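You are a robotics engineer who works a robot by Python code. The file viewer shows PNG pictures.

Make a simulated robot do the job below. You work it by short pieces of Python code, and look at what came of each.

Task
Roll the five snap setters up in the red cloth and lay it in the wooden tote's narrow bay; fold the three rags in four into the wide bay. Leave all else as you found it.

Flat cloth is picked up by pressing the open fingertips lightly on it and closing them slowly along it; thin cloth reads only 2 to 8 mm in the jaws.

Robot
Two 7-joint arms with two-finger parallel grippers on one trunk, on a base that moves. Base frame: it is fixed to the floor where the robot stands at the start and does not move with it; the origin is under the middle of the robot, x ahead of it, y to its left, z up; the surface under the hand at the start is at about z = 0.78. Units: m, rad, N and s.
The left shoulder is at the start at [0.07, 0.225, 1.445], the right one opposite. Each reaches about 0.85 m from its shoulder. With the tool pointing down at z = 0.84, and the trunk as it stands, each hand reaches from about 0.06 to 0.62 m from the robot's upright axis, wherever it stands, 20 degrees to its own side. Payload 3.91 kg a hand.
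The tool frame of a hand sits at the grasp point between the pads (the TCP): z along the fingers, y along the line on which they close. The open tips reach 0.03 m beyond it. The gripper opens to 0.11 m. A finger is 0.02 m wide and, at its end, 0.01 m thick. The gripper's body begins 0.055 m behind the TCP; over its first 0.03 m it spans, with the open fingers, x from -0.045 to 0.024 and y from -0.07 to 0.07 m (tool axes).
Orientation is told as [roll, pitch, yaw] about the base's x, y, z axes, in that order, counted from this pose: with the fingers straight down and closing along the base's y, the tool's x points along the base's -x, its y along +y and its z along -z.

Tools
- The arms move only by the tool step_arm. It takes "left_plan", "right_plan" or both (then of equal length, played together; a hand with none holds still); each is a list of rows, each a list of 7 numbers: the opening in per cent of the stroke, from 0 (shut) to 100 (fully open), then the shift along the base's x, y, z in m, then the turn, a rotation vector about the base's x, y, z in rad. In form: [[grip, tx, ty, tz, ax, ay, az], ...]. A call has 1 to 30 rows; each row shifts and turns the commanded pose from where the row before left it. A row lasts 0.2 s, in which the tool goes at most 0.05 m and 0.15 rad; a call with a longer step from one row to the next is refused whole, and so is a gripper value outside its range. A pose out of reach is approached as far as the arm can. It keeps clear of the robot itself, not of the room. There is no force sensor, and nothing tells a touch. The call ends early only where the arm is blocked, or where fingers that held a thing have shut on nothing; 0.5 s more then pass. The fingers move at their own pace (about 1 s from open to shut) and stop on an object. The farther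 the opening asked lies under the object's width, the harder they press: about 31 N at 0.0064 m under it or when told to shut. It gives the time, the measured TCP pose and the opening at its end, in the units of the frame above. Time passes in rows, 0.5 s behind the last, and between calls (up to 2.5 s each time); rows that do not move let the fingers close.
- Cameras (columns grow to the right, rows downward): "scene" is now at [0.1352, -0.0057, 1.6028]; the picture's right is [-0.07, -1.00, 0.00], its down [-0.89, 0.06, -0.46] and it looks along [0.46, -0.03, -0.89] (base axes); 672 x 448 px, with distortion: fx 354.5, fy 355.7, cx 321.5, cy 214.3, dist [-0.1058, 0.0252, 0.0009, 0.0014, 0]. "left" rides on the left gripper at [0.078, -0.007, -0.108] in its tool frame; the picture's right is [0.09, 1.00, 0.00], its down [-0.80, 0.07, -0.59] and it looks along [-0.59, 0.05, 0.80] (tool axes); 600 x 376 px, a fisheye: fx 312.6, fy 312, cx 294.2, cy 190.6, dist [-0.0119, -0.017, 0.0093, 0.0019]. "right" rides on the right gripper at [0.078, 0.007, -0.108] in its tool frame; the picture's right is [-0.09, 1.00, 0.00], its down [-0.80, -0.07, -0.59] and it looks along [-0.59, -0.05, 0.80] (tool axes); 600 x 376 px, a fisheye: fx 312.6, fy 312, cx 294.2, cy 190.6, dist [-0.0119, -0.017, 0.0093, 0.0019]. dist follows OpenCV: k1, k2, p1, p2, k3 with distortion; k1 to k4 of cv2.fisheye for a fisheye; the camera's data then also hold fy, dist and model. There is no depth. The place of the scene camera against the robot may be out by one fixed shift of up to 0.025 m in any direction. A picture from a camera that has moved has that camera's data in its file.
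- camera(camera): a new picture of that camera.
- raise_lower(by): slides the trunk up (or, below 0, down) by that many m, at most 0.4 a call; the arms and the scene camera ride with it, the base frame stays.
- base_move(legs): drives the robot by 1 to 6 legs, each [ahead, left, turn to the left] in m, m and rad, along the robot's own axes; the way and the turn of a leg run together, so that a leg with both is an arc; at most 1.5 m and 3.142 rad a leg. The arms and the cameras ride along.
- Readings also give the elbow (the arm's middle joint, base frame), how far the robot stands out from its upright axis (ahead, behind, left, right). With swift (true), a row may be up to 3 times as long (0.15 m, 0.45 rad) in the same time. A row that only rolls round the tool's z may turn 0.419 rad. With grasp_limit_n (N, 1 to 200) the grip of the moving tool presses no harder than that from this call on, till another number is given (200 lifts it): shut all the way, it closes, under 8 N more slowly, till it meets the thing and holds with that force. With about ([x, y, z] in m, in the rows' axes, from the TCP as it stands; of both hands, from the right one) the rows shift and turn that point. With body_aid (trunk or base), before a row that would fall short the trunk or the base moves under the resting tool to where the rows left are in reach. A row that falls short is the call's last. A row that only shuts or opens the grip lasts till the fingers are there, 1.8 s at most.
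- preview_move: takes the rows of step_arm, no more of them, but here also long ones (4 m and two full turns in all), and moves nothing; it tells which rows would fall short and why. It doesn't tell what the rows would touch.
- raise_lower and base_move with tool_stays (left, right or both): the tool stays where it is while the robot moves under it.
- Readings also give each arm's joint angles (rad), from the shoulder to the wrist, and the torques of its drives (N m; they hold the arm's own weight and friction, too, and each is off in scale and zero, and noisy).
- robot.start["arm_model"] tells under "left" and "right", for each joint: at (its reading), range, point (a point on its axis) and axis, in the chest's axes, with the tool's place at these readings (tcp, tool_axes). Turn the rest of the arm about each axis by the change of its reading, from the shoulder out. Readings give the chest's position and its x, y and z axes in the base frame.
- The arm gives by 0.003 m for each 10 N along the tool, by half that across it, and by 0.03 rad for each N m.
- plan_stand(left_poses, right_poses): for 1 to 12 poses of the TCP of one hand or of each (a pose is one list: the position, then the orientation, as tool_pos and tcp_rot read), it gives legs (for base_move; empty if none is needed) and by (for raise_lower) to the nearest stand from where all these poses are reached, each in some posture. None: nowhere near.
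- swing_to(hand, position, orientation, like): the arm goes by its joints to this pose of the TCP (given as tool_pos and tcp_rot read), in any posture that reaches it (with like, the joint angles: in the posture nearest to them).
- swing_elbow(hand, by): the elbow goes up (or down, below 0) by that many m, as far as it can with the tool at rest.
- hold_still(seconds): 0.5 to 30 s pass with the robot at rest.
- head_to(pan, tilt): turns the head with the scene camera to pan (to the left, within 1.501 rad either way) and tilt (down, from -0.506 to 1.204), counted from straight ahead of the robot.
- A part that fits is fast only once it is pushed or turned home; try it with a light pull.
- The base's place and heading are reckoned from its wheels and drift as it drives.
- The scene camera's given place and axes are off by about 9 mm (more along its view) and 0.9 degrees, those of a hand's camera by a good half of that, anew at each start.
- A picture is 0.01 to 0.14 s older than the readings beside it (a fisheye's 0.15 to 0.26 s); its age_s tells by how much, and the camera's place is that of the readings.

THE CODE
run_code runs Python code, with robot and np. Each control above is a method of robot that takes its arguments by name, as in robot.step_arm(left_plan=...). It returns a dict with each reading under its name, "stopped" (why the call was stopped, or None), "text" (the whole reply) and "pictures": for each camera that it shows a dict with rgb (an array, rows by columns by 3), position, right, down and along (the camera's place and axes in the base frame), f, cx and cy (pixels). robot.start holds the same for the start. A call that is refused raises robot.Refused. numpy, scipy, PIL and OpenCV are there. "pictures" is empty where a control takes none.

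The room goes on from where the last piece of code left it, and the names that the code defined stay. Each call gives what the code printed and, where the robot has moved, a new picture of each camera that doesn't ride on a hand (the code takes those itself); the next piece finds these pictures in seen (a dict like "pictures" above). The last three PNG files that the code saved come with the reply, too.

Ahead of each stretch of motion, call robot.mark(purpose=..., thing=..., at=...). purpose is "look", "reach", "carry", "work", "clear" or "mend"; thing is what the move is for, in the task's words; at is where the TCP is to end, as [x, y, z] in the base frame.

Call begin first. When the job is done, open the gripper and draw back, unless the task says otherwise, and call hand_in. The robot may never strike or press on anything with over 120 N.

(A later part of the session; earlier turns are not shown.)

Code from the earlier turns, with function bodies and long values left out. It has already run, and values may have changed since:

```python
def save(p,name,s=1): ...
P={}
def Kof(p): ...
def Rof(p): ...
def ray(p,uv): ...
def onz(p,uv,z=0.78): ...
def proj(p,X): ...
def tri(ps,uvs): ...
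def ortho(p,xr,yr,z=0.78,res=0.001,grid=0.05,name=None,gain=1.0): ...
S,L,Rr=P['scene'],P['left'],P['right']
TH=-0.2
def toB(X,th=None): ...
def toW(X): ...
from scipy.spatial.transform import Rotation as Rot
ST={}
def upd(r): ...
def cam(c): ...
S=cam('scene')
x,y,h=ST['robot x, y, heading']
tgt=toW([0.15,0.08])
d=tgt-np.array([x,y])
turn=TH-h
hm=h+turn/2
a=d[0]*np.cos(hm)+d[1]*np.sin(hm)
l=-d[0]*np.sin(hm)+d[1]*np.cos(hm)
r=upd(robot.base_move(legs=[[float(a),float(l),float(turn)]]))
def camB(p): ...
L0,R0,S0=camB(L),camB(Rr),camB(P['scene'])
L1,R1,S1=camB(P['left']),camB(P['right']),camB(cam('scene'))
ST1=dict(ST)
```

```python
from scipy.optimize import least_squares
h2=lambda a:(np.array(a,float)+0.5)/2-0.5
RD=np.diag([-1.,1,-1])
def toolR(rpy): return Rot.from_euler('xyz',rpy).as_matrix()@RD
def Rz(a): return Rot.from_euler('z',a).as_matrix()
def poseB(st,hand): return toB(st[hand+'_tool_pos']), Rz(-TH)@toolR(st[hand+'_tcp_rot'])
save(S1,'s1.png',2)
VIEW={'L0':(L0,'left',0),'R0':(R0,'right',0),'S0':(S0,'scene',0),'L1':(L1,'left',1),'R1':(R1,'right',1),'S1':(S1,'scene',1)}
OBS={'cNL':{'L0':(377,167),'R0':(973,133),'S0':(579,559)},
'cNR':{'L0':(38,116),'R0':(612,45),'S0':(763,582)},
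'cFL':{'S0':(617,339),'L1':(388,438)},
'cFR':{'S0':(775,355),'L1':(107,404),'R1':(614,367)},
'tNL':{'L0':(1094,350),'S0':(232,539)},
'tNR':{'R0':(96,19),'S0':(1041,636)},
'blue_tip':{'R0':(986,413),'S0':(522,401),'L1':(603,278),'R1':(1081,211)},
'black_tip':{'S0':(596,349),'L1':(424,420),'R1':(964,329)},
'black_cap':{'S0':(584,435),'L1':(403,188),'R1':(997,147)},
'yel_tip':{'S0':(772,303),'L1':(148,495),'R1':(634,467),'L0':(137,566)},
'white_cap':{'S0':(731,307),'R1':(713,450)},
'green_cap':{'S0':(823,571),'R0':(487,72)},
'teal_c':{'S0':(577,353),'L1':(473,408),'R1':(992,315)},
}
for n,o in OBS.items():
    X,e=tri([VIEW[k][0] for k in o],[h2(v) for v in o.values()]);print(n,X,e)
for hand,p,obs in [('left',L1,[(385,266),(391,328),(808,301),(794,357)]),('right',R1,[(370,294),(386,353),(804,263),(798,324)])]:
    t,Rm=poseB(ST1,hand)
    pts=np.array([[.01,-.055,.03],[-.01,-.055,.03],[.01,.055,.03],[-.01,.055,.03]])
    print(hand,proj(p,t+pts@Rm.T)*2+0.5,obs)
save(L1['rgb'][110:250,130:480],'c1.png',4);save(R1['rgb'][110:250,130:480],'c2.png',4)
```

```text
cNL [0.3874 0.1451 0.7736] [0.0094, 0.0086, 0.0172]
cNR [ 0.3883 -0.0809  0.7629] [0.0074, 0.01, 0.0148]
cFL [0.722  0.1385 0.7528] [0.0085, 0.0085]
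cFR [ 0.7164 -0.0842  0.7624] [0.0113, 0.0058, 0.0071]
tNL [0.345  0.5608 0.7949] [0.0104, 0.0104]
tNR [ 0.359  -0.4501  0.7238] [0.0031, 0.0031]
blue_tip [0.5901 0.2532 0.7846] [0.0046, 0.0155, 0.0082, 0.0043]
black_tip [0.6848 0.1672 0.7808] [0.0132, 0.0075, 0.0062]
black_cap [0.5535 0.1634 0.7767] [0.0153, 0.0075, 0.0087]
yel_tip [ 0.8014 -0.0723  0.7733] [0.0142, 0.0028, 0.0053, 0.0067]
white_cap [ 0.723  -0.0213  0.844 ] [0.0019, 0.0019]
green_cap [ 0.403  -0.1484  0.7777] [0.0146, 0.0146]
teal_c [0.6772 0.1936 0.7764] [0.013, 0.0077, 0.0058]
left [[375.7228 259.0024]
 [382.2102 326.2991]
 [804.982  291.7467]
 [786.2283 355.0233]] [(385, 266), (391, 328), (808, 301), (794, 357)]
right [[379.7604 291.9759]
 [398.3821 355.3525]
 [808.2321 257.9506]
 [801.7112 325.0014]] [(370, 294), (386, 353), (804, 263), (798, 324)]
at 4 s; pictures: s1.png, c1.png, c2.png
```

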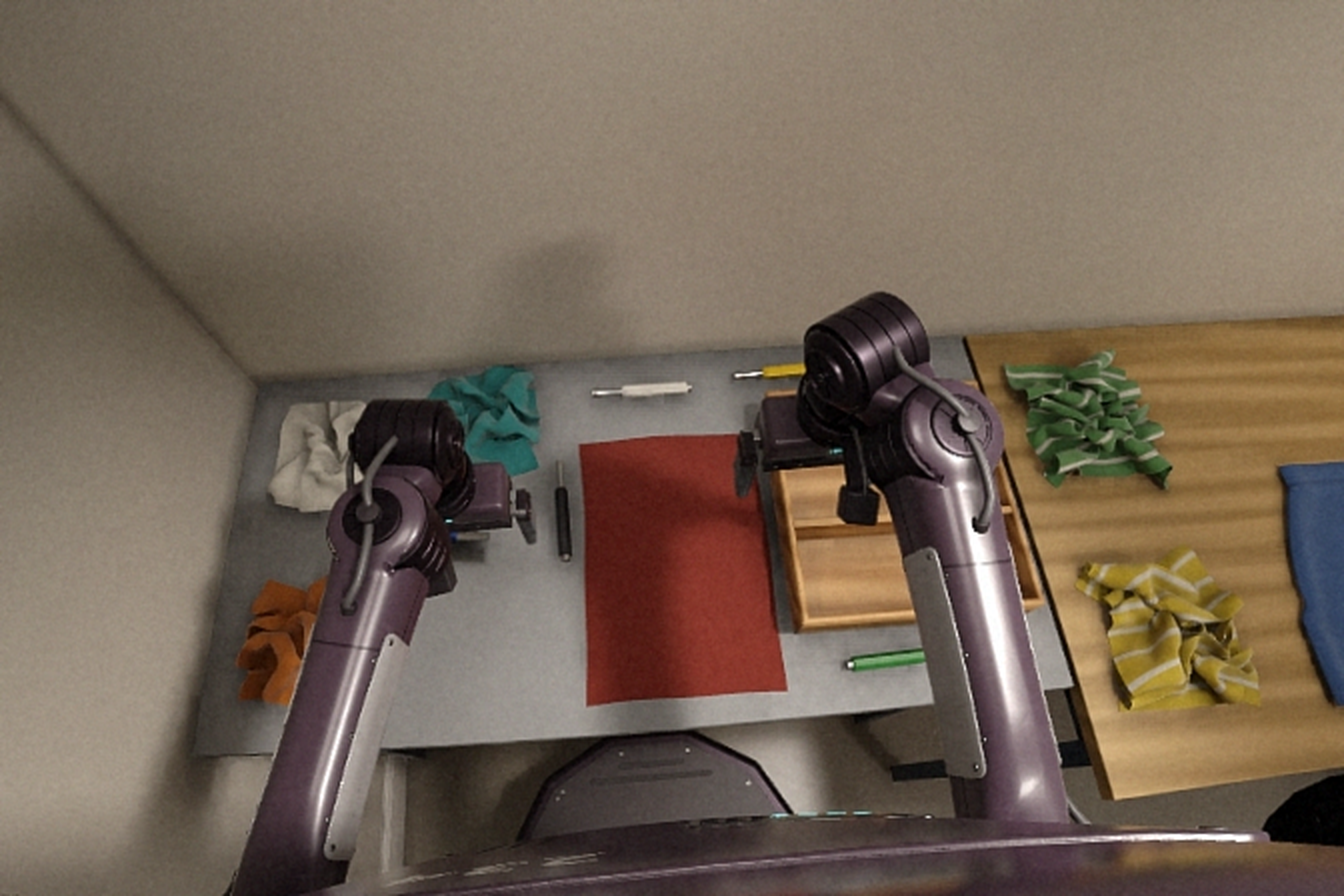

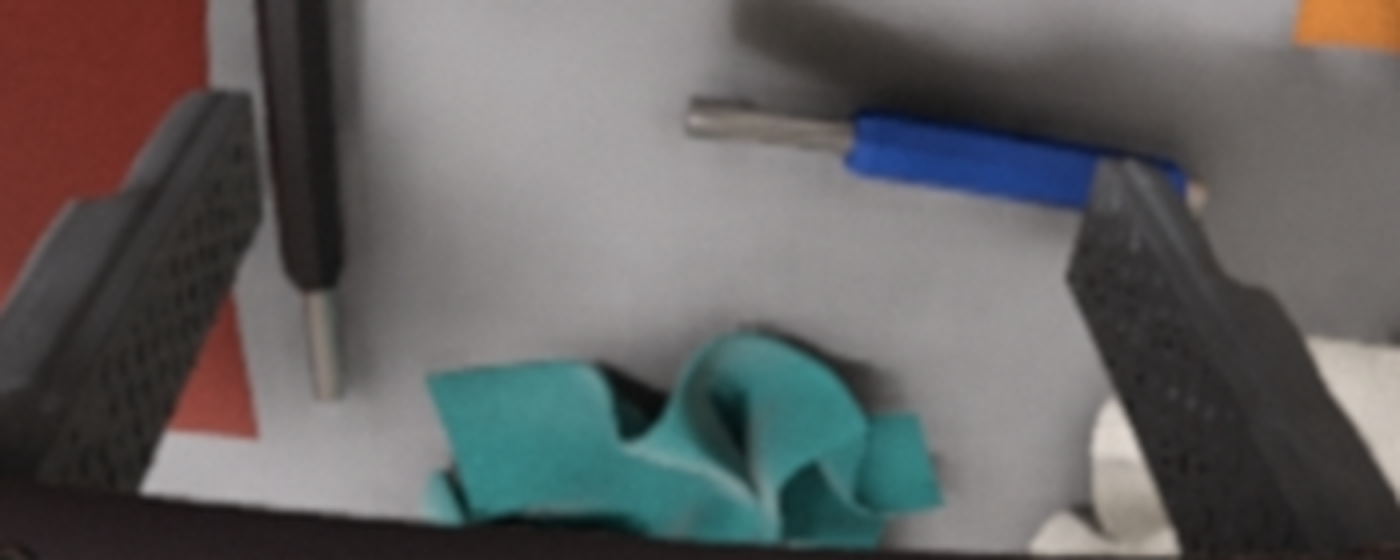

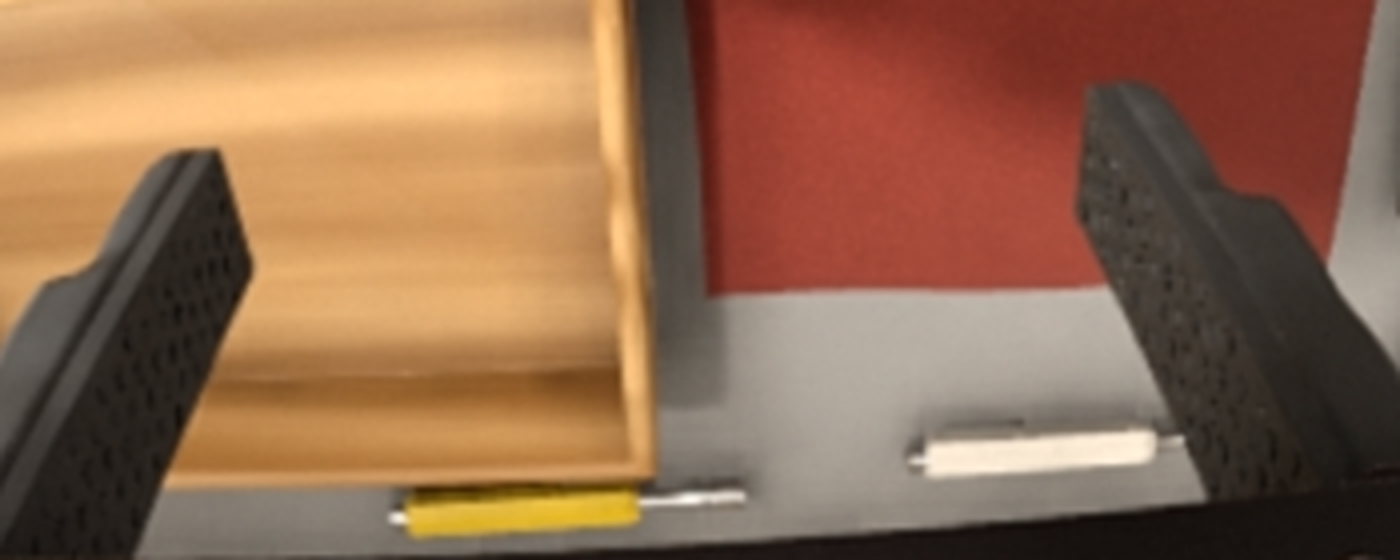

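```python
add={'cNL':(587,705),'cNR':(787,690),'cFL':(579,444),'tNL':(192,753),'tNR':(1073,686),'blue_tip':(489,537),'black_tip':(560,461),'black_cap':(566,560),'yel_tip':(733,376),'white_cap':(693,388),'green_cap':(844,665),'teal_c':(538,467)}
for k,v in add.items(): OBS[k]['S1']=v
OBS['tFL']={'S0':(344,246),'S1':(258,381)}
OBS['tFR']={'S0':(1000,307),'S1':(962,336)}
OBS['white_tip']={'S0':(638,297),'S1':(592,393)}
HZ={'cNL':.001,'cNR':.001,'cFL':.001,'cFR':.001,'tNL':0,'tNR':0,'tFL':0,'tFR':0,'blue_tip':.008,'black_tip':.008,'black_cap':.008,'yel_tip':.008,'white_cap':.008,'white_tip':.008,'green_cap':.008}
def corr(p,c):
    q=dict(p);Rm=Rof(p);q['position']=p['position']+Rm@c[:3];R2=Rm@Rot.from_rotvec(c[3:]).as_matrix()
    q['right'],q['down'],q['along']=R2.T;return q
def odo(p,o):
    q=dict(p);M=Rz(o[2]);q['position']=M@p['position']+np.array([o[0],o[1],0])
    for k in('right','down','along'): q[k]=M@p[k]
    return q
FT={'left':[(385,266),(391,328),(808,301),(794,357)],'right':[(370,294),(386,353),(804,263),(798,324)]}
FP=np.array([[.01,-.055,.03],[-.01,-.055,.03],[.01,.055,.03],[-.01,.055,.03]])
def bundle():
    names=list(OBS)
    X0=[tri([VIEW[k][0] for k in OBS[n]],[h2(v) for v in OBS[n].values()])[0] for n in names]
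    x0=np.r_[np.zeros(18),np.zeros(3),0.777,np.zeros(2),np.ravel(X0)]
    def un(x): return {'left':x[:6],'right':x[6:12],'scene':x[12:18]},x[18:21],x[21],x[22:24],x[24:].reshape(-1,3)
    def f(x):
        C,o,zt,fo,X=un(x);res=[]
        V={k:(odo(corr(p,C[c]),o) if s==0 else corr(p,C[c])) for k,(p,c,s) in VIEW.items()}
        for n,Xi in zip(names,X):
            for k,uv in OBS[n].items(): res+=list((proj(V[k],Xi)[0]-h2(uv))/0.7)
            if n in HZ: res.append((Xi[2]-zt-HZ[n])/0.001)
        for hand,k in(('left','L1'),('right','R1')):
            t,Rm=poseB(ST1,hand);pts=FP+np.array([0,0,fo[0]])+np.sign(FP)*np.array([fo[1],0,0])
            res+=list(((proj(V[k],t+pts@Rm.T)-h2(FT[hand]))/1.0).ravel())
            res+=list(C[hand][:3]/0.003)+list(C[hand][3:]/0.006)
        res+=list(C['scene'][:3]/0.015)+list(C['scene'][3:]/0.01)+list(o/np.array([.005,.005,.01]))+list(fo/0.001)
        return np.array(res)
    s=least_squares(f,x0,loss='soft_l1',x_scale=0.01)
    C,o,zt,fo,X=un(s.x);cov=np.linalg.inv(s.jac.T@s.jac)
    print('rms',np.sqrt(np.mean(s.fun**2)),'zt',zt,'+-',np.sqrt(cov[21,21]),'odo',o,fo);print(C)
    return C,o,zt,dict(zip(names,X))
CAL,ODO,ZT,PT=bundle()
for n,X in PT.items(): print(n,X)
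def cb(c): return corr(camB(cam(c)),CAL[c])
R1c=corr(R1,CAL['right']);L1c=corr(L1,CAL['left']);S1c=corr(S1,CAL['scene']);R0c=odo(corr(R0,CAL['right']),ODO);S0c=odo(corr(S0,CAL['scene']),ODO);L0c=odo(corr(L0,CAL['left']),ODO)
print('tote FL top',tri([R1c,L1c,S0c],[h2((588,460)),h2((62,478)),h2((796,317))]))
print('tote NR top',tri([R1c,R0c,S1c],[h2((73,70)),h2((96,166)),h2((1044,606))]))
print('tote NL top',tri([R0c,S1c],[h2((563,170)),h2((795,630))]))
print('divider right',tri([R0c,R1c],[h2((136,329)),h2((122,241))]))
```

```text
rms 0.5437382946648568 zt 0.775710665773129 +- 0.0019350873402186205 odo [ 0.0019 -0.0002 -0.0033] [-0.0002 -0.0009]
{'left': array([-0.0015, -0.0008, -0.0018,  0.0012, -0.0029, -0.0009]), 'right': array([ 0.0018, -0.0004,  0.0027,  0.0001,  0.0024, -0.0062]), 'scene': array([-0.0172, -0.0075,  0.0197,  0.0068, -0.    ,  0.0083])}
cNL [0.3931 0.1491 0.7771]
cNR [ 0.3911 -0.0712  0.7763]
cFL [0.71   0.1455 0.7767]
cFR [ 0.7095 -0.0739  0.7762]
tNL [0.3636 0.5872 0.7755]
tNR [ 0.3608 -0.3973  0.7757]
blue_tip [0.5938 0.2576 0.7832]
black_tip [0.6865 0.1707 0.7841]
black_cap [0.5557 0.1667 0.7842]
yel_tip [ 0.792  -0.0647  0.7838]
white_cap [ 0.7794 -0.0076  0.7839]
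green_cap [ 0.4105 -0.1348  0.7838]
teal_c [0.6793 0.1974 0.7795]
tFL [0.8426 0.5926 0.7757]
tFR [ 0.8384 -0.4022  0.7757]
white_tip [0.7812 0.1254 0.7837]
tote FL top (array([ 0.7351, -0.0927,  0.8323]), [0.0016, 0.0017, 0.0012])
tote NR top (array([ 0.4465, -0.3633,  0.8242]), [0.0015, 0.0021, 0.0016])
tote NL top (array([ 0.4549, -0.0879,  0.7954]), [0.0034, 0.0034])
divider right (array([ 0.5569, -0.3558,  0.8308]), [0.0004, 0.0004])
at 4 s; pictures: none, as the robot has not moved
```

```python
from scipy.spatial.transform import Slerp
from scipy.interpolate import PchipInterpolator
ZT=0.776
def ori(yaw=0,lu=0,lv=0):
    "bench frame, degrees; lu>0: hand's top leans away from robot; lv>0: leans to the left"
    return Rot.from_rotvec(np.radians([-lv,lu,0])).as_matrix()@Rz(np.radians(yaw))@RD
CMD={}
def sync(hand):
    t,Rm=poseB(ST,hand);g=CMD.get(hand,(0,0,100))[2];CMD[hand]=(t,Rm,g)
sync('left');sync('right')
def tip(hand):
    t,Rm=poseB(ST,hand);return t+0.03*Rm[:,2]
def G(w): return float(np.clip(w/0.11*100,0,100))
def rows_for(hand,wps,start=None):
    """wps: list of (tip position in bench frame|None, R|None, grip%|None, nrows). Smooth (pchip) through the points."""
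    t,Rm,g=start or CMD[hand];p=t+0.03*Rm[:,2]
    ks=[0];ps=[p];Rs=[Rm];gs=[g]
    for (pp,RR,gg,n) in wps:
        ps.append(ps[-1] if pp is None else np.array(pp,float));Rs.append(Rs[-1] if RR is None else RR);gs.append(gs[-1] if gg is None else gg);ks.append(ks[-1]+n)
    kk=np.arange(ks[-1]+1)
    pos=PchipInterpolator(ks,np.array(ps))(kk) if len(ks)>2 else np.array([np.interp(kk,ks,np.array(ps)[:,i]) for i in range(3)]).T
    RS=Slerp(ks,Rot.from_matrix(np.array(Rs)))(kk).as_matrix();gr=np.interp(kk,ks,gs)
    tc=pos-0.03*RS[:,:,2];rows=[]
    for i in range(1,len(kk)):
        rv=Rot.from_matrix(RS[i]@RS[i-1].T).as_rotvec()
        rows.append([float(gr[i])]+[float(a) for a in toW(tc[i]-tc[i-1])]+[float(a) for a in toW(rv)])
    return rows,(tc[-1],RS[-1],float(gr[-1]))
def mkplan(left,right):
    pl={};end={}
    for hand,w in(('left',left),('right',right)):
        if w: pl[hand],end[hand]=rows_for(hand,w)
    n=max(len(v) for v in pl.values())
    for hand in pl:
        while len(pl[hand])<n: pl[hand].append([pl[hand][-1][0],0,0,0,0,0,0])
        a=np.array(pl[hand]);ms=np.linalg.norm(a[:,1:4],axis=1).max();mr=np.linalg.norm(a[:,4:],axis=1).max()
        if ms>0.05 or mr>0.15: print('  long rows',hand,round(ms,4),round(mr,3))
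    return pl,end,n
def pv(left=None,right=None):
    pl,end,n=mkplan(left,right)
    r=robot.preview_move(**{h+'_plan':v[:30] for h,v in pl.items()});print('PREVIEW',n,'rows:',r['text'])
    return r
def show(hands=('left','right')):
    for hand in hands:
        t,Rm=poseB(ST,hand);c=CMD[hand]
        print(hand,'tip',tip(hand),'err',t-c[0],'rerr %.3f'%Rot.from_matrix(Rm@c[1].T).magnitude(),'w',ST[hand+'_grip_width'],'q',np.round(ST[hand+'_joint angles'],2),'elb',toB(ST[hand+'_elbow']).round(3))
def mv(left=None,right=None,quiet=False,**kw):
    pl,end,n=mkplan(left,right);ok=True
    for i in range(0,n,30):
        r=upd(robot.step_arm(**{h+'_plan':v[i:i+30] for h,v in pl.items()},**kw))
        extra=[l for l in r['text'].split('\n') if not l.startswith(('clock','left_','right_','trunk travel','robot x','stands out','chest ','head pan'))]
        if extra: print('NOTE',extra)
        if r.get('stopped') or any(('reach' in l or 'short' in l or 'block' in l) for l in extra): ok=False;break
    for hand in pl:
        CMD[hand]=end[hand]
        if not ok: sync(hand)
    if not quiet or not ok: show(tuple(pl))
    return ok
def mark(purpose,thing,tipB,R=None):
    R=RD if R is None else R
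    robot.mark(purpose=purpose,thing=thing,at=[float(a) for a in toW(np.array(tipB)-0.03*R[:,2])])
# wall corner line
A=[];b=[]
for p,uv in [(S0c,(230,38)),(S0c,(290,150)),(S1c,(20,118)),(S1c,(150,262)),(R0c,(1140,728)),(R0c,(1110,655))]:
    d=ray(p,h2(uv))[0];n=np.array([-d[1],d[0]]);n/=np.linalg.norm(n);A.append(n);b.append(n@p['position'][:2])
print('corner',np.linalg.lstsq(np.array(A),np.array(b),rcond=None)[0])
print('green',onz(R0c,h2([(247,79),(308,75),(463,72),(487,72)]),0.784))
print('black',onz(L1c,h2([(403,186),(404,203),(418,362),(424,420)]),0.784))
print('blue',onz(L1c,h2([(603,278),(687,292),(853,314),(864,317)]),0.784))
show()
pv(left=[([0.616,0.169,0.86],ori(2),G(0.04),12)],right=[([0.41,-0.195,0.97],ori(90),G(0.04),12)]);
```

```text
corner [0.8617 0.6173]
green [[ 0.413  -0.2731  0.784 ]
 [ 0.4128 -0.2336  0.784 ]
 [ 0.4112 -0.1463  0.784 ]
 [ 0.4106 -0.1337  0.784 ]]
black [[0.5551 0.1665 0.784 ]
 [0.5631 0.1668 0.784 ]
 [0.6485 0.1697 0.784 ]
 [0.687  0.1705 0.784 ]]
blue [[0.5934 0.2581 0.784 ]
 [0.5964 0.2977 0.784 ]
 [0.5975 0.3847 0.784 ]
 [0.5984 0.3915 0.784 ]]
left tip [0.5451 0.2495 0.9006] err [0. 0. 0.] rerr 0.000 w 0.11 q [-0.16  0.03 -0.19  1.72  0.09 -1.56  0.11] elb [0.187 0.31  1.146]
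right tip [ 0.5519 -0.0799  0.9731] err [0. 0. 0.] rerr 0.000 w 0.11 q [-0.12 -0.09 -0.03  1.88 -0.46 -1.78  0.46] elb [ 0.199 -0.117  1.146]
PREVIEW 12 rows: right hand would fall short: row 1, 2, 3, 4, 5, 6, 7, 8, 9, 10, 11, 12 (row 1: the arm would meet the robot's body; short by 0.015 m and 0.122 rad; another posture of the arm reaches the last pose; with body_aid the robot looks for a place from which the rows are in reach)
at 4 s; pictures: scene
```

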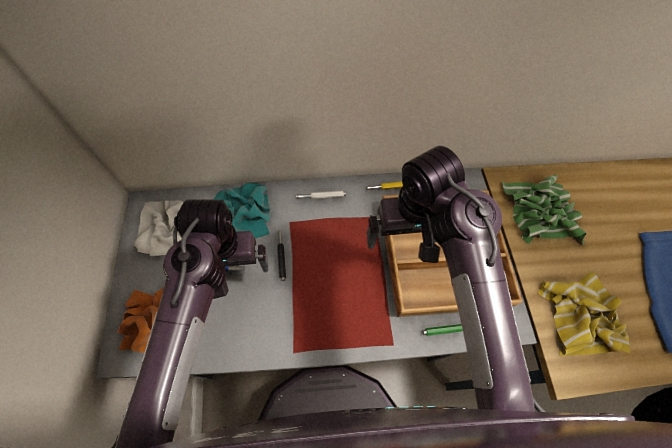

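```python
AM=robot.start['arm_model']
def fk(hand,q):
    m=AM[hand];Rm=np.eye(3);t=np.zeros(3);pts=[]
    for i in range(7):
        a=np.array(m['axis'][i]);a=a/np.linalg.norm(a);p=np.array(m['point'][i]);pts.append(Rm@p+t)
        Ri=Rot.from_rotvec(a*(q[i]-m['at'][i])).as_matrix();t=Rm@(p-Ri@p)+t;Rm=Rm@Ri
    return Rm@np.array(m['tcp'])+t,Rm@np.array(m['tool_axes']).T,np.array(pts)
def chest(dz=0):
    return toB(ST['chest position'])+np.array([0,0,dz]),Rz(-TH)@np.array(ST['chest axes']).T
def fkB(hand,q,dz=0):
    c,Rc=chest(dz);t,Rm,pts=fk(hand,q);return c+Rc@t,Rc@Rm,c+pts@Rc.T
for hand in('left','right'):
    t,Rm,pts=fkB(hand,ST[hand+'_joint angles']);print(t,poseB(ST,hand)[0],Rot.from_matrix(Rm@poseB(ST,hand)[1].T).magnitude())
def ik(hand,tipB,R,q2=None,dz=0,q0=None):
    tc=np.array(tipB)-0.03*R[:,2];rg=np.array(AM[hand]['range']);q0=np.array(ST[hand+'_joint angles'] if q0 is None else q0)
    def f(q):
        t,Rm,pts=fkB(hand,q,dz);e=list((t-tc)*10)+list(Rot.from_matrix(Rm@R.T).as_rotvec())
        e+=[0.05*(q[1]-q2)] if q2 is not None else list(0.002*(q-q0))
        return e
    s=least_squares(f,np.clip(q0,rg[:,0]+1e-3,rg[:,1]-1e-3),bounds=(rg[:,0],rg[:,1]));t,Rm,pts=fkB(hand,s.x,dz)
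    return s.x,float(np.linalg.norm(t-tc)),pts[3]
for q2 in(0.2,0.4,0.6): print(ik('right',[0.41,-0.2,0.97],ori(90),q2))
print('after lowering 0.15')
for q2 in(0.2,0.5):
    print('yellow',ik('right',[0.792,-0.135,0.78],ori(90,-15),q2,-0.15))
    print('white R',ik('right',[0.78,0.05,0.78],ori(90,-8),q2,-0.15))
    print('white L',ik('left',[0.78,0.05,0.78],ori(-90,-8),q2,-0.15))
    print('flapR',ik('right',[0.70,-0.04,0.776],ori(90,0),q2,-0.15))
    print('flapL',ik('left',[0.70,0.11,0.776],ori(-90,0),q2,-0.15))
    print('tailR',ik('right',[0.40,-0.04,0.776],ori(90,0),q2,-0.15))
```

```text
[0.5431 0.25   0.9316] [0.5453 0.2496 0.9306] 0.0030021449003234464
[ 0.5493 -0.0803  1.0043] [ 0.552  -0.0799  1.0031] 0.001955086891273916
(array([-0.5434,  0.2   , -0.1134,  2.2   ,  1.0647, -1.6975, -2.4292]), 2.128973873357676e-14, array([ 0.0813, -0.201 ,  1.1829]))
(array([-0.4539,  0.4   , -0.2778,  2.1553,  1.4622, -1.7899, -2.5948]), 2.1898914091906362e-12, array([ 0.1118, -0.2554,  1.1865]))
(array([-0.4519,  0.4053, -0.282 ,  2.1546,  1.4661, -1.7926, -2.593 ]), 3.244247056779643e-05, array([ 0.1126, -0.2568,  1.1868]))
after lowering 0.15
yellow (array([ 0.5999,  0.2   , -0.2623,  0.9035, -0.6377, -1.106 , -0.7952]), 4.119631866456963e-12, array([ 0.3992, -0.1978,  1.0621]))
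white R (array([ 0.8956, -0.1217, -0.5665,  0.4425, -0.6488, -1.0642, -0.4805]), 3.8029080122537265e-05, array([ 0.4586, -0.0962,  1.1225]))
white L (array([ 0.9715, -0.3555, -0.3705,  0.1734, -0.0975, -1.0515, -0.9817]), 0.0003203771636304196, array([0.457 , 0.1956, 1.1527]))
flapR (array([ 0.8466,  0.2   , -0.8258,  0.7898, -1.3157, -0.8487,  0.1944]), 1.6157138133641745e-12, array([ 0.4481, -0.1884,  1.1081]))
flapL (array([ 0.9834, -0.0296, -1.059 ,  0.5569, -1.2364, -0.7095,  0.3015]), 2.9729684418009293e-05, array([0.4708, 0.2805, 1.1367]))
tailR (array([-0.5159,  0.2   , -0.2948,  2.0871, -0.5593, -1.5296, -0.6567]), 5.417278017725074e-14, array([ 0.0876, -0.1975,  1.0291]))
yellow (array([ 1.088 ,  0.4065, -1.4297,  0.7836, -0.9416, -0.3307,  0.2194]), 1.1874446297271083e-05, array([ 0.4692, -0.2436,  1.1656]))
white R (array([ 0.8955, -0.1208, -0.5684,  0.4436, -0.6511, -1.0629, -0.4774]), 7.33344716427868e-05, array([ 0.4586, -0.0964,  1.1224]))
white L (array([ 0.9658, -0.3493, -0.3835,  0.1864, -0.1204, -1.0548, -0.9572]), 0.00040198927261950846, array([0.4566, 0.1971, 1.1509]))
flapR (array([ 1.1096,  0.2571, -1.4934,  0.8448, -1.2291, -0.2975,  0.5192]), 2.8679342767787004e-05, array([ 0.4819, -0.2002,  1.1647]))
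flapL (array([ 0.9862, -0.028 , -1.0703,  0.5594, -1.237 , -0.6993,  0.3086]), 6.881861041276443e-05, array([0.4712, 0.2809, 1.1372]))
tailR (array([-0.2205,  0.3495, -0.8895,  1.9842,  1.4661, -1.6104, -2.0986]), 2.959765430413539e-05, array([ 0.1661, -0.2317,  1.0121]))
at 4 s; pictures: none, as the robot has not moved
```

```python
def rpyW(RB): return [float(a) for a in Rot.from_matrix(Rz(TH)@RB@RD.T).as_euler('xyz')]
def swing(hand,tipB,R,like=None):
    kw={} if like is None else {'like':[float(a) for a in like]}
    r=upd(robot.swing_to(hand=hand,position=[float(a) for a in toW(np.array(tipB)-0.03*R[:,2])],orientation=rpyW(R),**kw));sync(hand);show((hand,));return r
q,e,el=ik('right',[0.412,-0.195,0.92],ori(90),0.15);print(q,e,el)
mark('reach','green snap setter',[0.412,-0.195,0.92])
r=swing('right',[0.412,-0.195,0.92],ori(90),q)
mark('reach','black snap setter',[0.616,0.1686,0.85])
mv(left=[([0.616,0.1686,0.85],ori(2),G(0.045),4)])
r=upd(robot.raise_lower(by=-0.2,tool_stays='both'));print(r['text'])
def snap(cs=('scene','left','right'),s=2):
    for c in cs:
        V[c]=cb(c);save(V[c],c+'.png',s)
V={}
snap(('left','right'))
```

```text
[-0.4144  0.0166 -0.0878  1.9831  1.4661 -1.5507 -2.9486] 4.0122470810851785e-05 [ 0.1139 -0.1469  1.1626]
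right tip [ 0.4118 -0.1953  0.9203] err [0. 0. 0.] rerr 0.000 w 0.11 q [-0.52 -0.06 -0.    2.05  0.98 -1.51 -2.58] elb [ 0.085 -0.127  1.174]
NOTE ["left joints allow a turn about the tool's z of: [5.934, -0.524]"]
left tip [0.6139 0.1678 0.8507] err [-0.0022 -0.0009  0.0007] rerr 0.007 w 0.0455 q [ 0.15 -0.08 -0.34  1.24  0.14 -1.4   0.23] elb [0.278 0.277 1.152]
clock: 12.2
left_tool_pos: [0.6354, 0.0424, 0.8812]
left_tcp_rot: [0.005, -0.002, -0.162]
left_grip_width: 0.0455
left_joint angles: [0.133, -0.033, -0.372, 1.522, 0.14, -1.656, 0.271]
left_joint torques: [11.31, -2.49, -0.17, 8.24, 0.17, 0.1, -0.03]
left_elbow: [0.325, 0.229, 1.061]
left hand out of reach, approached as far as the arm can: row 1
right_tool_pos: [0.3651, -0.2732, 0.95]
right_tcp_rot: [-0.002, -0.002, 1.374]
right_grip_width: 0.11
right_joint angles: [-0.553, 0.349, -0.155, 2.321, 1.005, -1.817, -2.241]
right_joint torques: [1.99, 2.07, 2.16, 7.22, -0.01, 0.1, -0.1]
right_elbow: [0.033, -0.255, 1.104]
trunk travel left (down, up): [-0.85, 0.09]
robot x, y, heading: [0.1541, 0.0498, -0.194]
stands out: [0.52, 0.26, 0.28, 0.39]
chest position: [0.1605, 0.0489, 1.3549]
chest axes: [[0.9803, -0.1976, -0.0022], [0.1976, 0.9803, 0.0008], [0.002, -0.0012, 1.0]]
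head pan, tilt: [-0.072, 1.089]
at 12 s; pictures: scene, left.png, right.png
```

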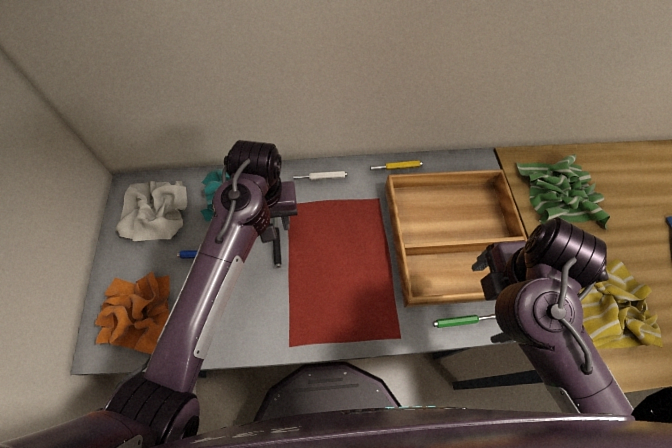

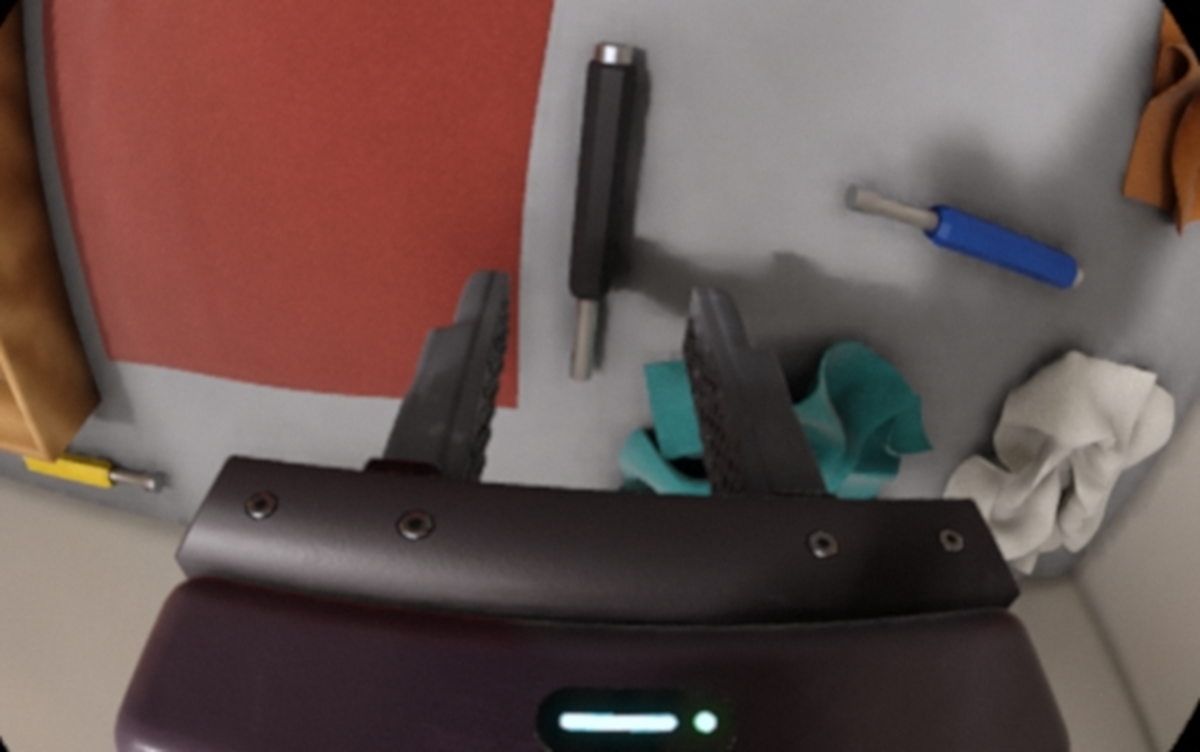

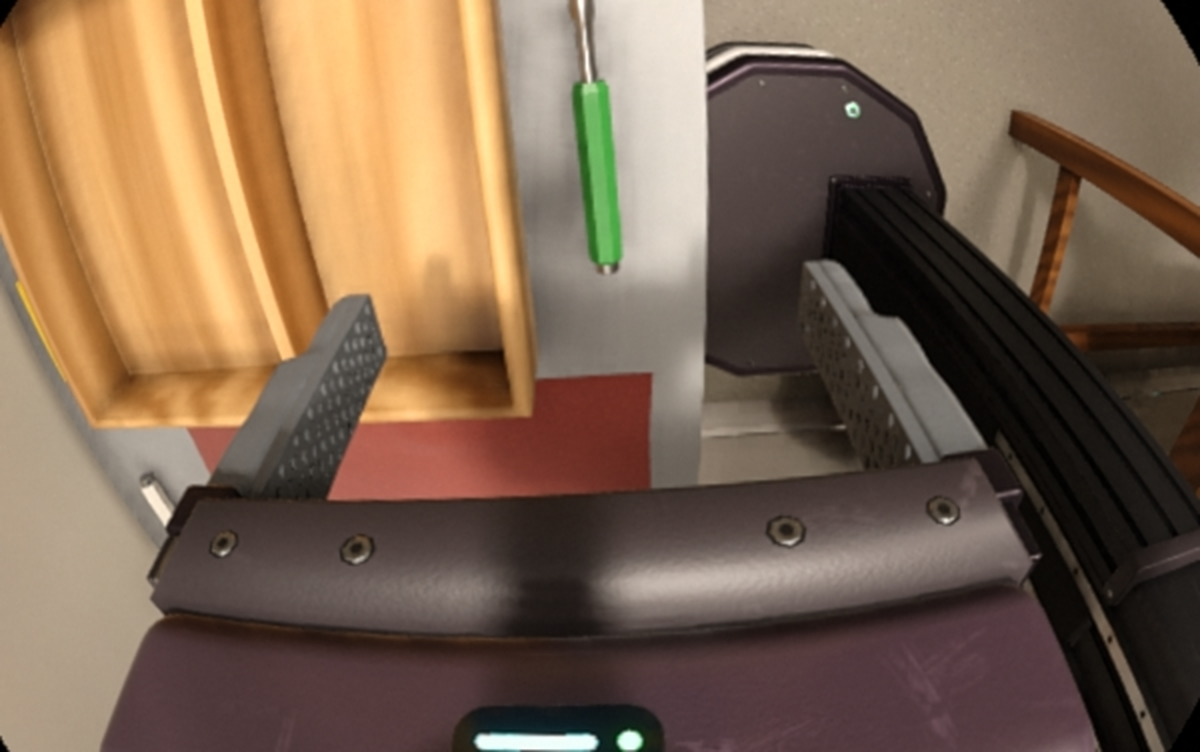

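```python
L2,R2,S2=camB(cam('left')),camB(cam('right')),camB(cam('scene'));save(S2,'scene.png',2)
VIEW.update({'L2':(L2,'left',1),'R2':(R2,'right',1),'S2':(S2,'scene',1)})
for k,v in {'cFL':(518,407),'cFR':(109,360),'black_tip':(579,377),'black_cap':(615,47),'blue_tip':(850,196),'teal_c':(644,364),'yel_tip':(163,483)}.items(): OBS[k]['L2']=v
for k,v in {'cNR':(653,372),'green_cap':(608,272),'white_cap':(146,477)}.items(): OBS[k]['R2']=v
CAL,ODO,ZT_,PT=bundle()
for n,X in PT.items(): print(n,X)
for k,(p,c,s) in VIEW.items():
    if k.endswith('2'): globals()[k+'c']=corr(p,CAL[c])
print('green',onz(R2c,h2([(591,82),(606,262),(608,272)]),0.784))
print('black',onz(L2c,h2([(615,47),(611,64),(587,296),(579,377)]),0.784))
print('black width',onz(L2c,h2([(578,170),(624,172)]),0.784))
print('tote NL top',tri([R2c,R0c],[h2((531,415)),h2((560,181))]))
print('tote FL top',tri([R2c,R1c,L2c],[h2((93,427)),h2((588,460)),h2((52,461))]))
sync('left');sync('right')
pv(left=[([0.616,0.1686,0.779],ori(2),G(0.035),3),(None,None,0,1),([0.616,0.1686,0.83],None,None,2),([0.60,0.034,0.83],ori(-90),None,11),([0.60,0.034,0.78],ori(-90),None,2)]);
pv(right=[([0.412,-0.195,0.86],ori(90),G(0.035),3),([0.412,-0.195,0.779],ori(90),G(0.035),3),(None,None,0,1),([0.412,-0.18,0.86],None,None,3),([0.60,0.034,0.85],ori(90),None,10),([0.60,0.034,0.78],None,None,2)]);
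```

```text
rms 0.7499999171169335 zt 0.7747499575750181 +- 0.001441672946388425 odo [ 0.0003  0.0009 -0.0035] [-0.     -0.0009]
{'left': array([-0.0011, -0.0002, -0.0013,  0.0063, -0.0061,  0.0027]), 'right': array([ 0.0024,  0.0008,  0.0019,  0.0084, -0.0028, -0.0051]), 'scene': array([-0.0196, -0.0076,  0.0158,  0.005 ,  0.0042,  0.011 ])}
cNL [0.3906 0.1497 0.7763]
cNR [ 0.3873 -0.0714  0.7755]
cFL [0.7086 0.1451 0.7759]
cFR [ 0.7068 -0.0758  0.7757]
tNL [0.3631 0.5887 0.7744]
tNR [ 0.3558 -0.4003  0.7748]
blue_tip [0.5921 0.2577 0.7826]
black_tip [0.6849 0.1698 0.7829]
black_cap [0.5542 0.1666 0.7836]
yel_tip [ 0.7901 -0.0663  0.7819]
white_cap [ 0.7767 -0.009   0.7832]
green_cap [ 0.4067 -0.1376  0.7823]
teal_c [0.6784 0.1963 0.7779]
tFL [0.8427 0.5921 0.7747]
tFR [ 0.8359 -0.4068  0.7747]
white_tip [0.7799 0.1241 0.7828]
green [[ 0.407  -0.232   0.784 ]
 [ 0.407  -0.1444  0.784 ]
 [ 0.4064 -0.1389  0.784 ]]
black [[0.5539 0.1667 0.784 ]
 [0.5598 0.1661 0.784 ]
 [0.6461 0.1686 0.784 ]
 [0.6836 0.1698 0.784 ]]
black width [[0.5978 0.1599 0.784 ]
 [0.5966 0.1754 0.784 ]]
tote NL top (array([ 0.4494, -0.0904,  0.8317]), [0.0029, 0.0029])
tote FL top (array([ 0.7368, -0.0953,  0.8296]), [0.001, 0.0026, 0.0023])
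PREVIEW 19 rows: every row is in reach
PREVIEW 22 rows: every row is in reach
at 12 s; pictures: scene, scene.png
```

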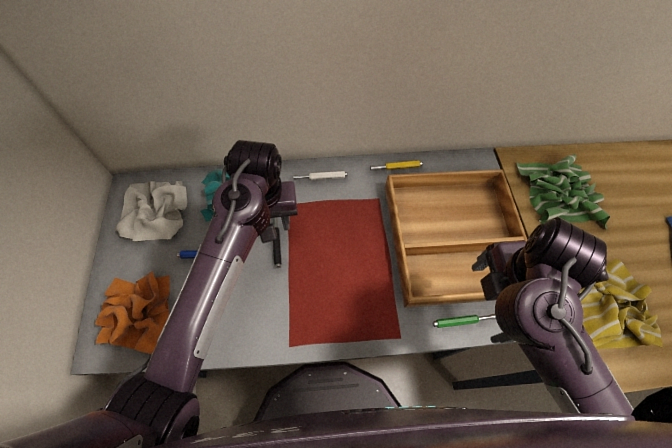

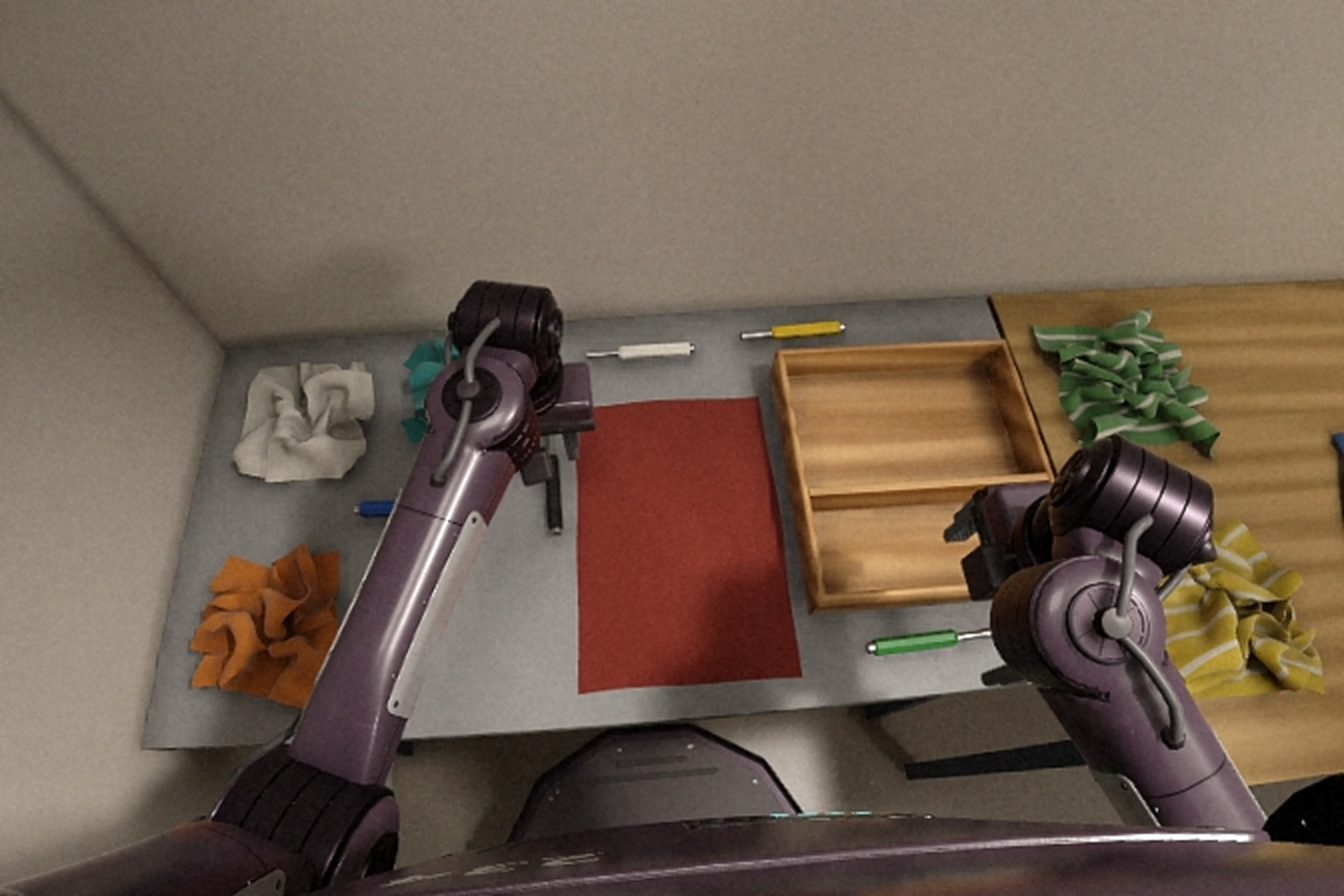

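```python
ZT=0.775
mark('reach','black and green snap setters',[0.613,0.168,0.778])
mv(left=[([0.613,0.168,0.82],ori(2),G(0.034),3),([0.613,0.168,0.778],ori(2),G(0.034),3)],
   right=[([0.408,-0.197,0.865],ori(90),G(0.032),3),([0.408,-0.197,0.845],ori(90),G(0.032),1),([0.408,-0.197,0.778],ori(90),G(0.032),3)])
mv(left=[(None,None,0,1)],right=[(None,None,0,1)],grasp_limit_n=15)
snap(('left','right'))
```

```text
NOTE ["left joints allow a turn about the tool's z of: [5.934, -0.873]", "right joints allow a turn about the tool's z of: [0.0, -3.142]"]
left tip [0.6137 0.1672 0.7805] err [ 0.0006 -0.0006  0.0025] rerr 0.011 w 0.0346 q [ 0.14 -0.07 -0.33  1.3   0.12 -1.45  0.24] elb [0.274 0.279 1.062]
right tip [ 0.4076 -0.1967  0.78  ] err [-0.0003  0.0003  0.002 ] rerr 0.005 w 0.0312 q [-0.57 -0.15  0.22  1.95  0.01 -1.37 -1.85] elb [ 0.071 -0.104  1.094]
NOTE ["left joints allow a turn about the tool's z of: [5.934, -0.698]", "right joints allow a turn about the tool's z of: [0.0, -3.142]"]
left tip [0.614  0.1664 0.7806] err [ 0.0008 -0.0014  0.0026] rerr 0.013 w 0.015 q [ 0.14 -0.07 -0.33  1.3   0.12 -1.45  0.24] elb [0.275 0.278 1.062]
right tip [ 0.4073 -0.197   0.7799] err [-0.0006  0.      0.0019] rerr 0.008 w 0.0 q [-0.57 -0.15  0.22  1.95  0.02 -1.36 -1.85] elb [ 0.071 -0.104  1.094]
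at 17 s; pictures: scene, left.png, right.png
```

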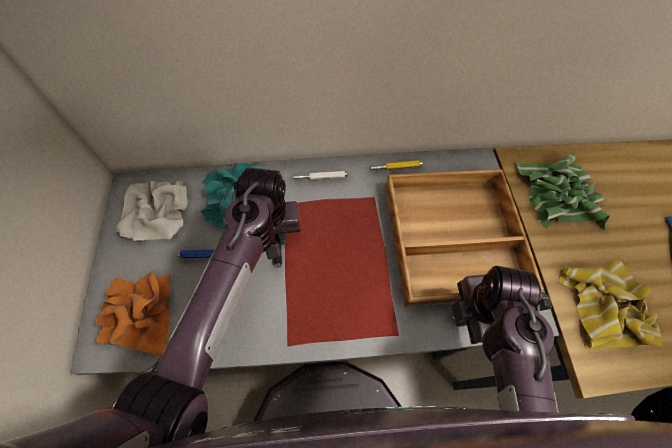

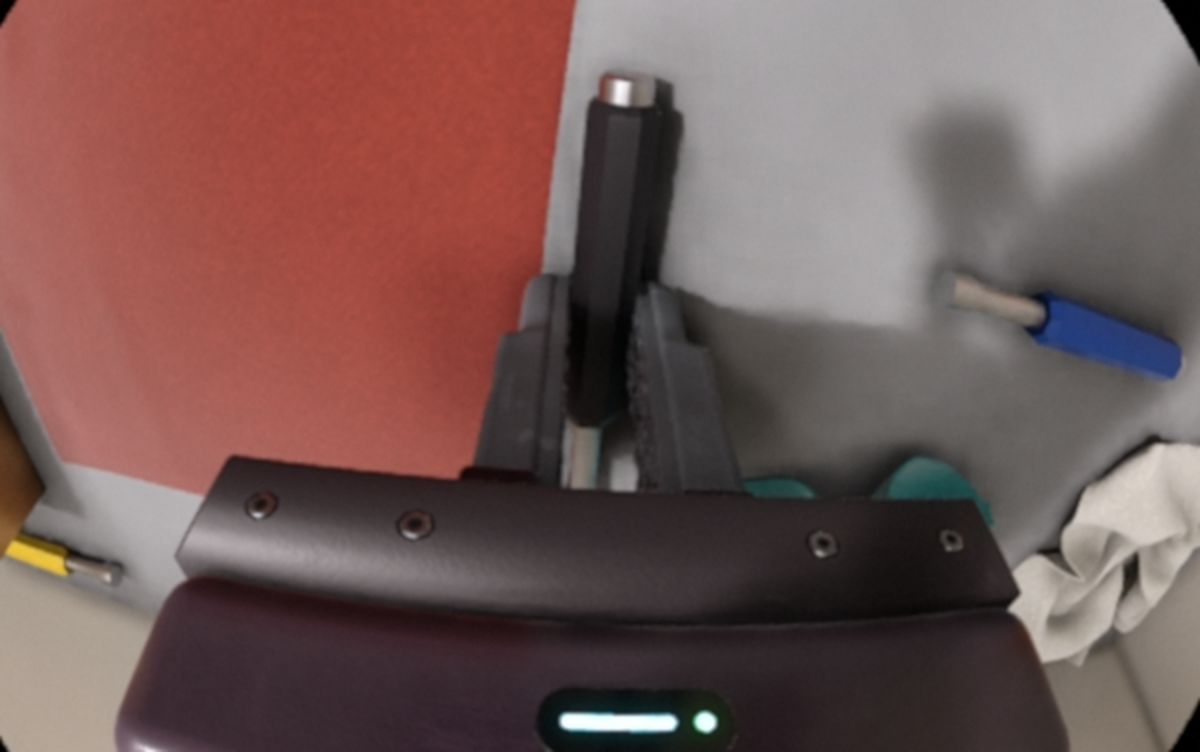

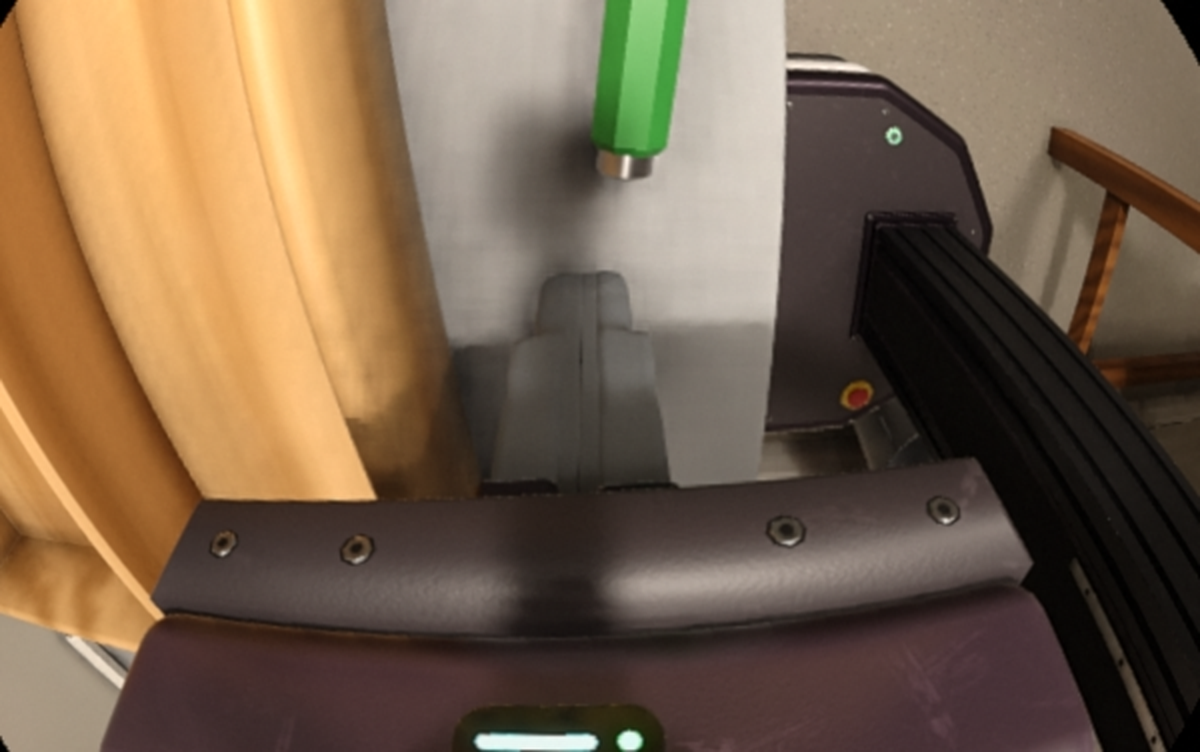

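```python
snap(('scene',))
Rv=V['right']
for z in(0.783,0.787): print(onz(Rv,h2([(626,178),(631,150),(645,0),(593,100),(676,100)]),z))
save(V['scene']['rgb'][230:400,400:620],'c1.png',5)
ortho(V['scene'],(0.32,0.9),(-0.45,0.65),z=0.779,name='o1.png',gain=1.3,res=0.0008)
print(ST['right_joint torques'],ST['left_joint torques'],ST['clock'])
```

```text
[[ 0.3937 -0.2318  0.783 ]
 [ 0.3922 -0.2383  0.783 ]
 [ 0.3868 -0.2715  0.783 ]
 [ 0.3994 -0.2503  0.783 ]
 [ 0.3818 -0.2491  0.783 ]]
[[ 0.3939 -0.2331  0.787 ]
 [ 0.3923 -0.2393  0.787 ]
 [ 0.3871 -0.2716  0.787 ]
 [ 0.3993 -0.251   0.787 ]
 [ 0.3822 -0.2498  0.787 ]]
[1.25, 0.42, 0.3, 6.23, 0.01, 0.26, -0.04] [7.74, -0.35, -0.25, 5.41, 0.34, -0.12, 0.01] 16.7
at 17 s; pictures: scene.png, c1.png, o1.png
```

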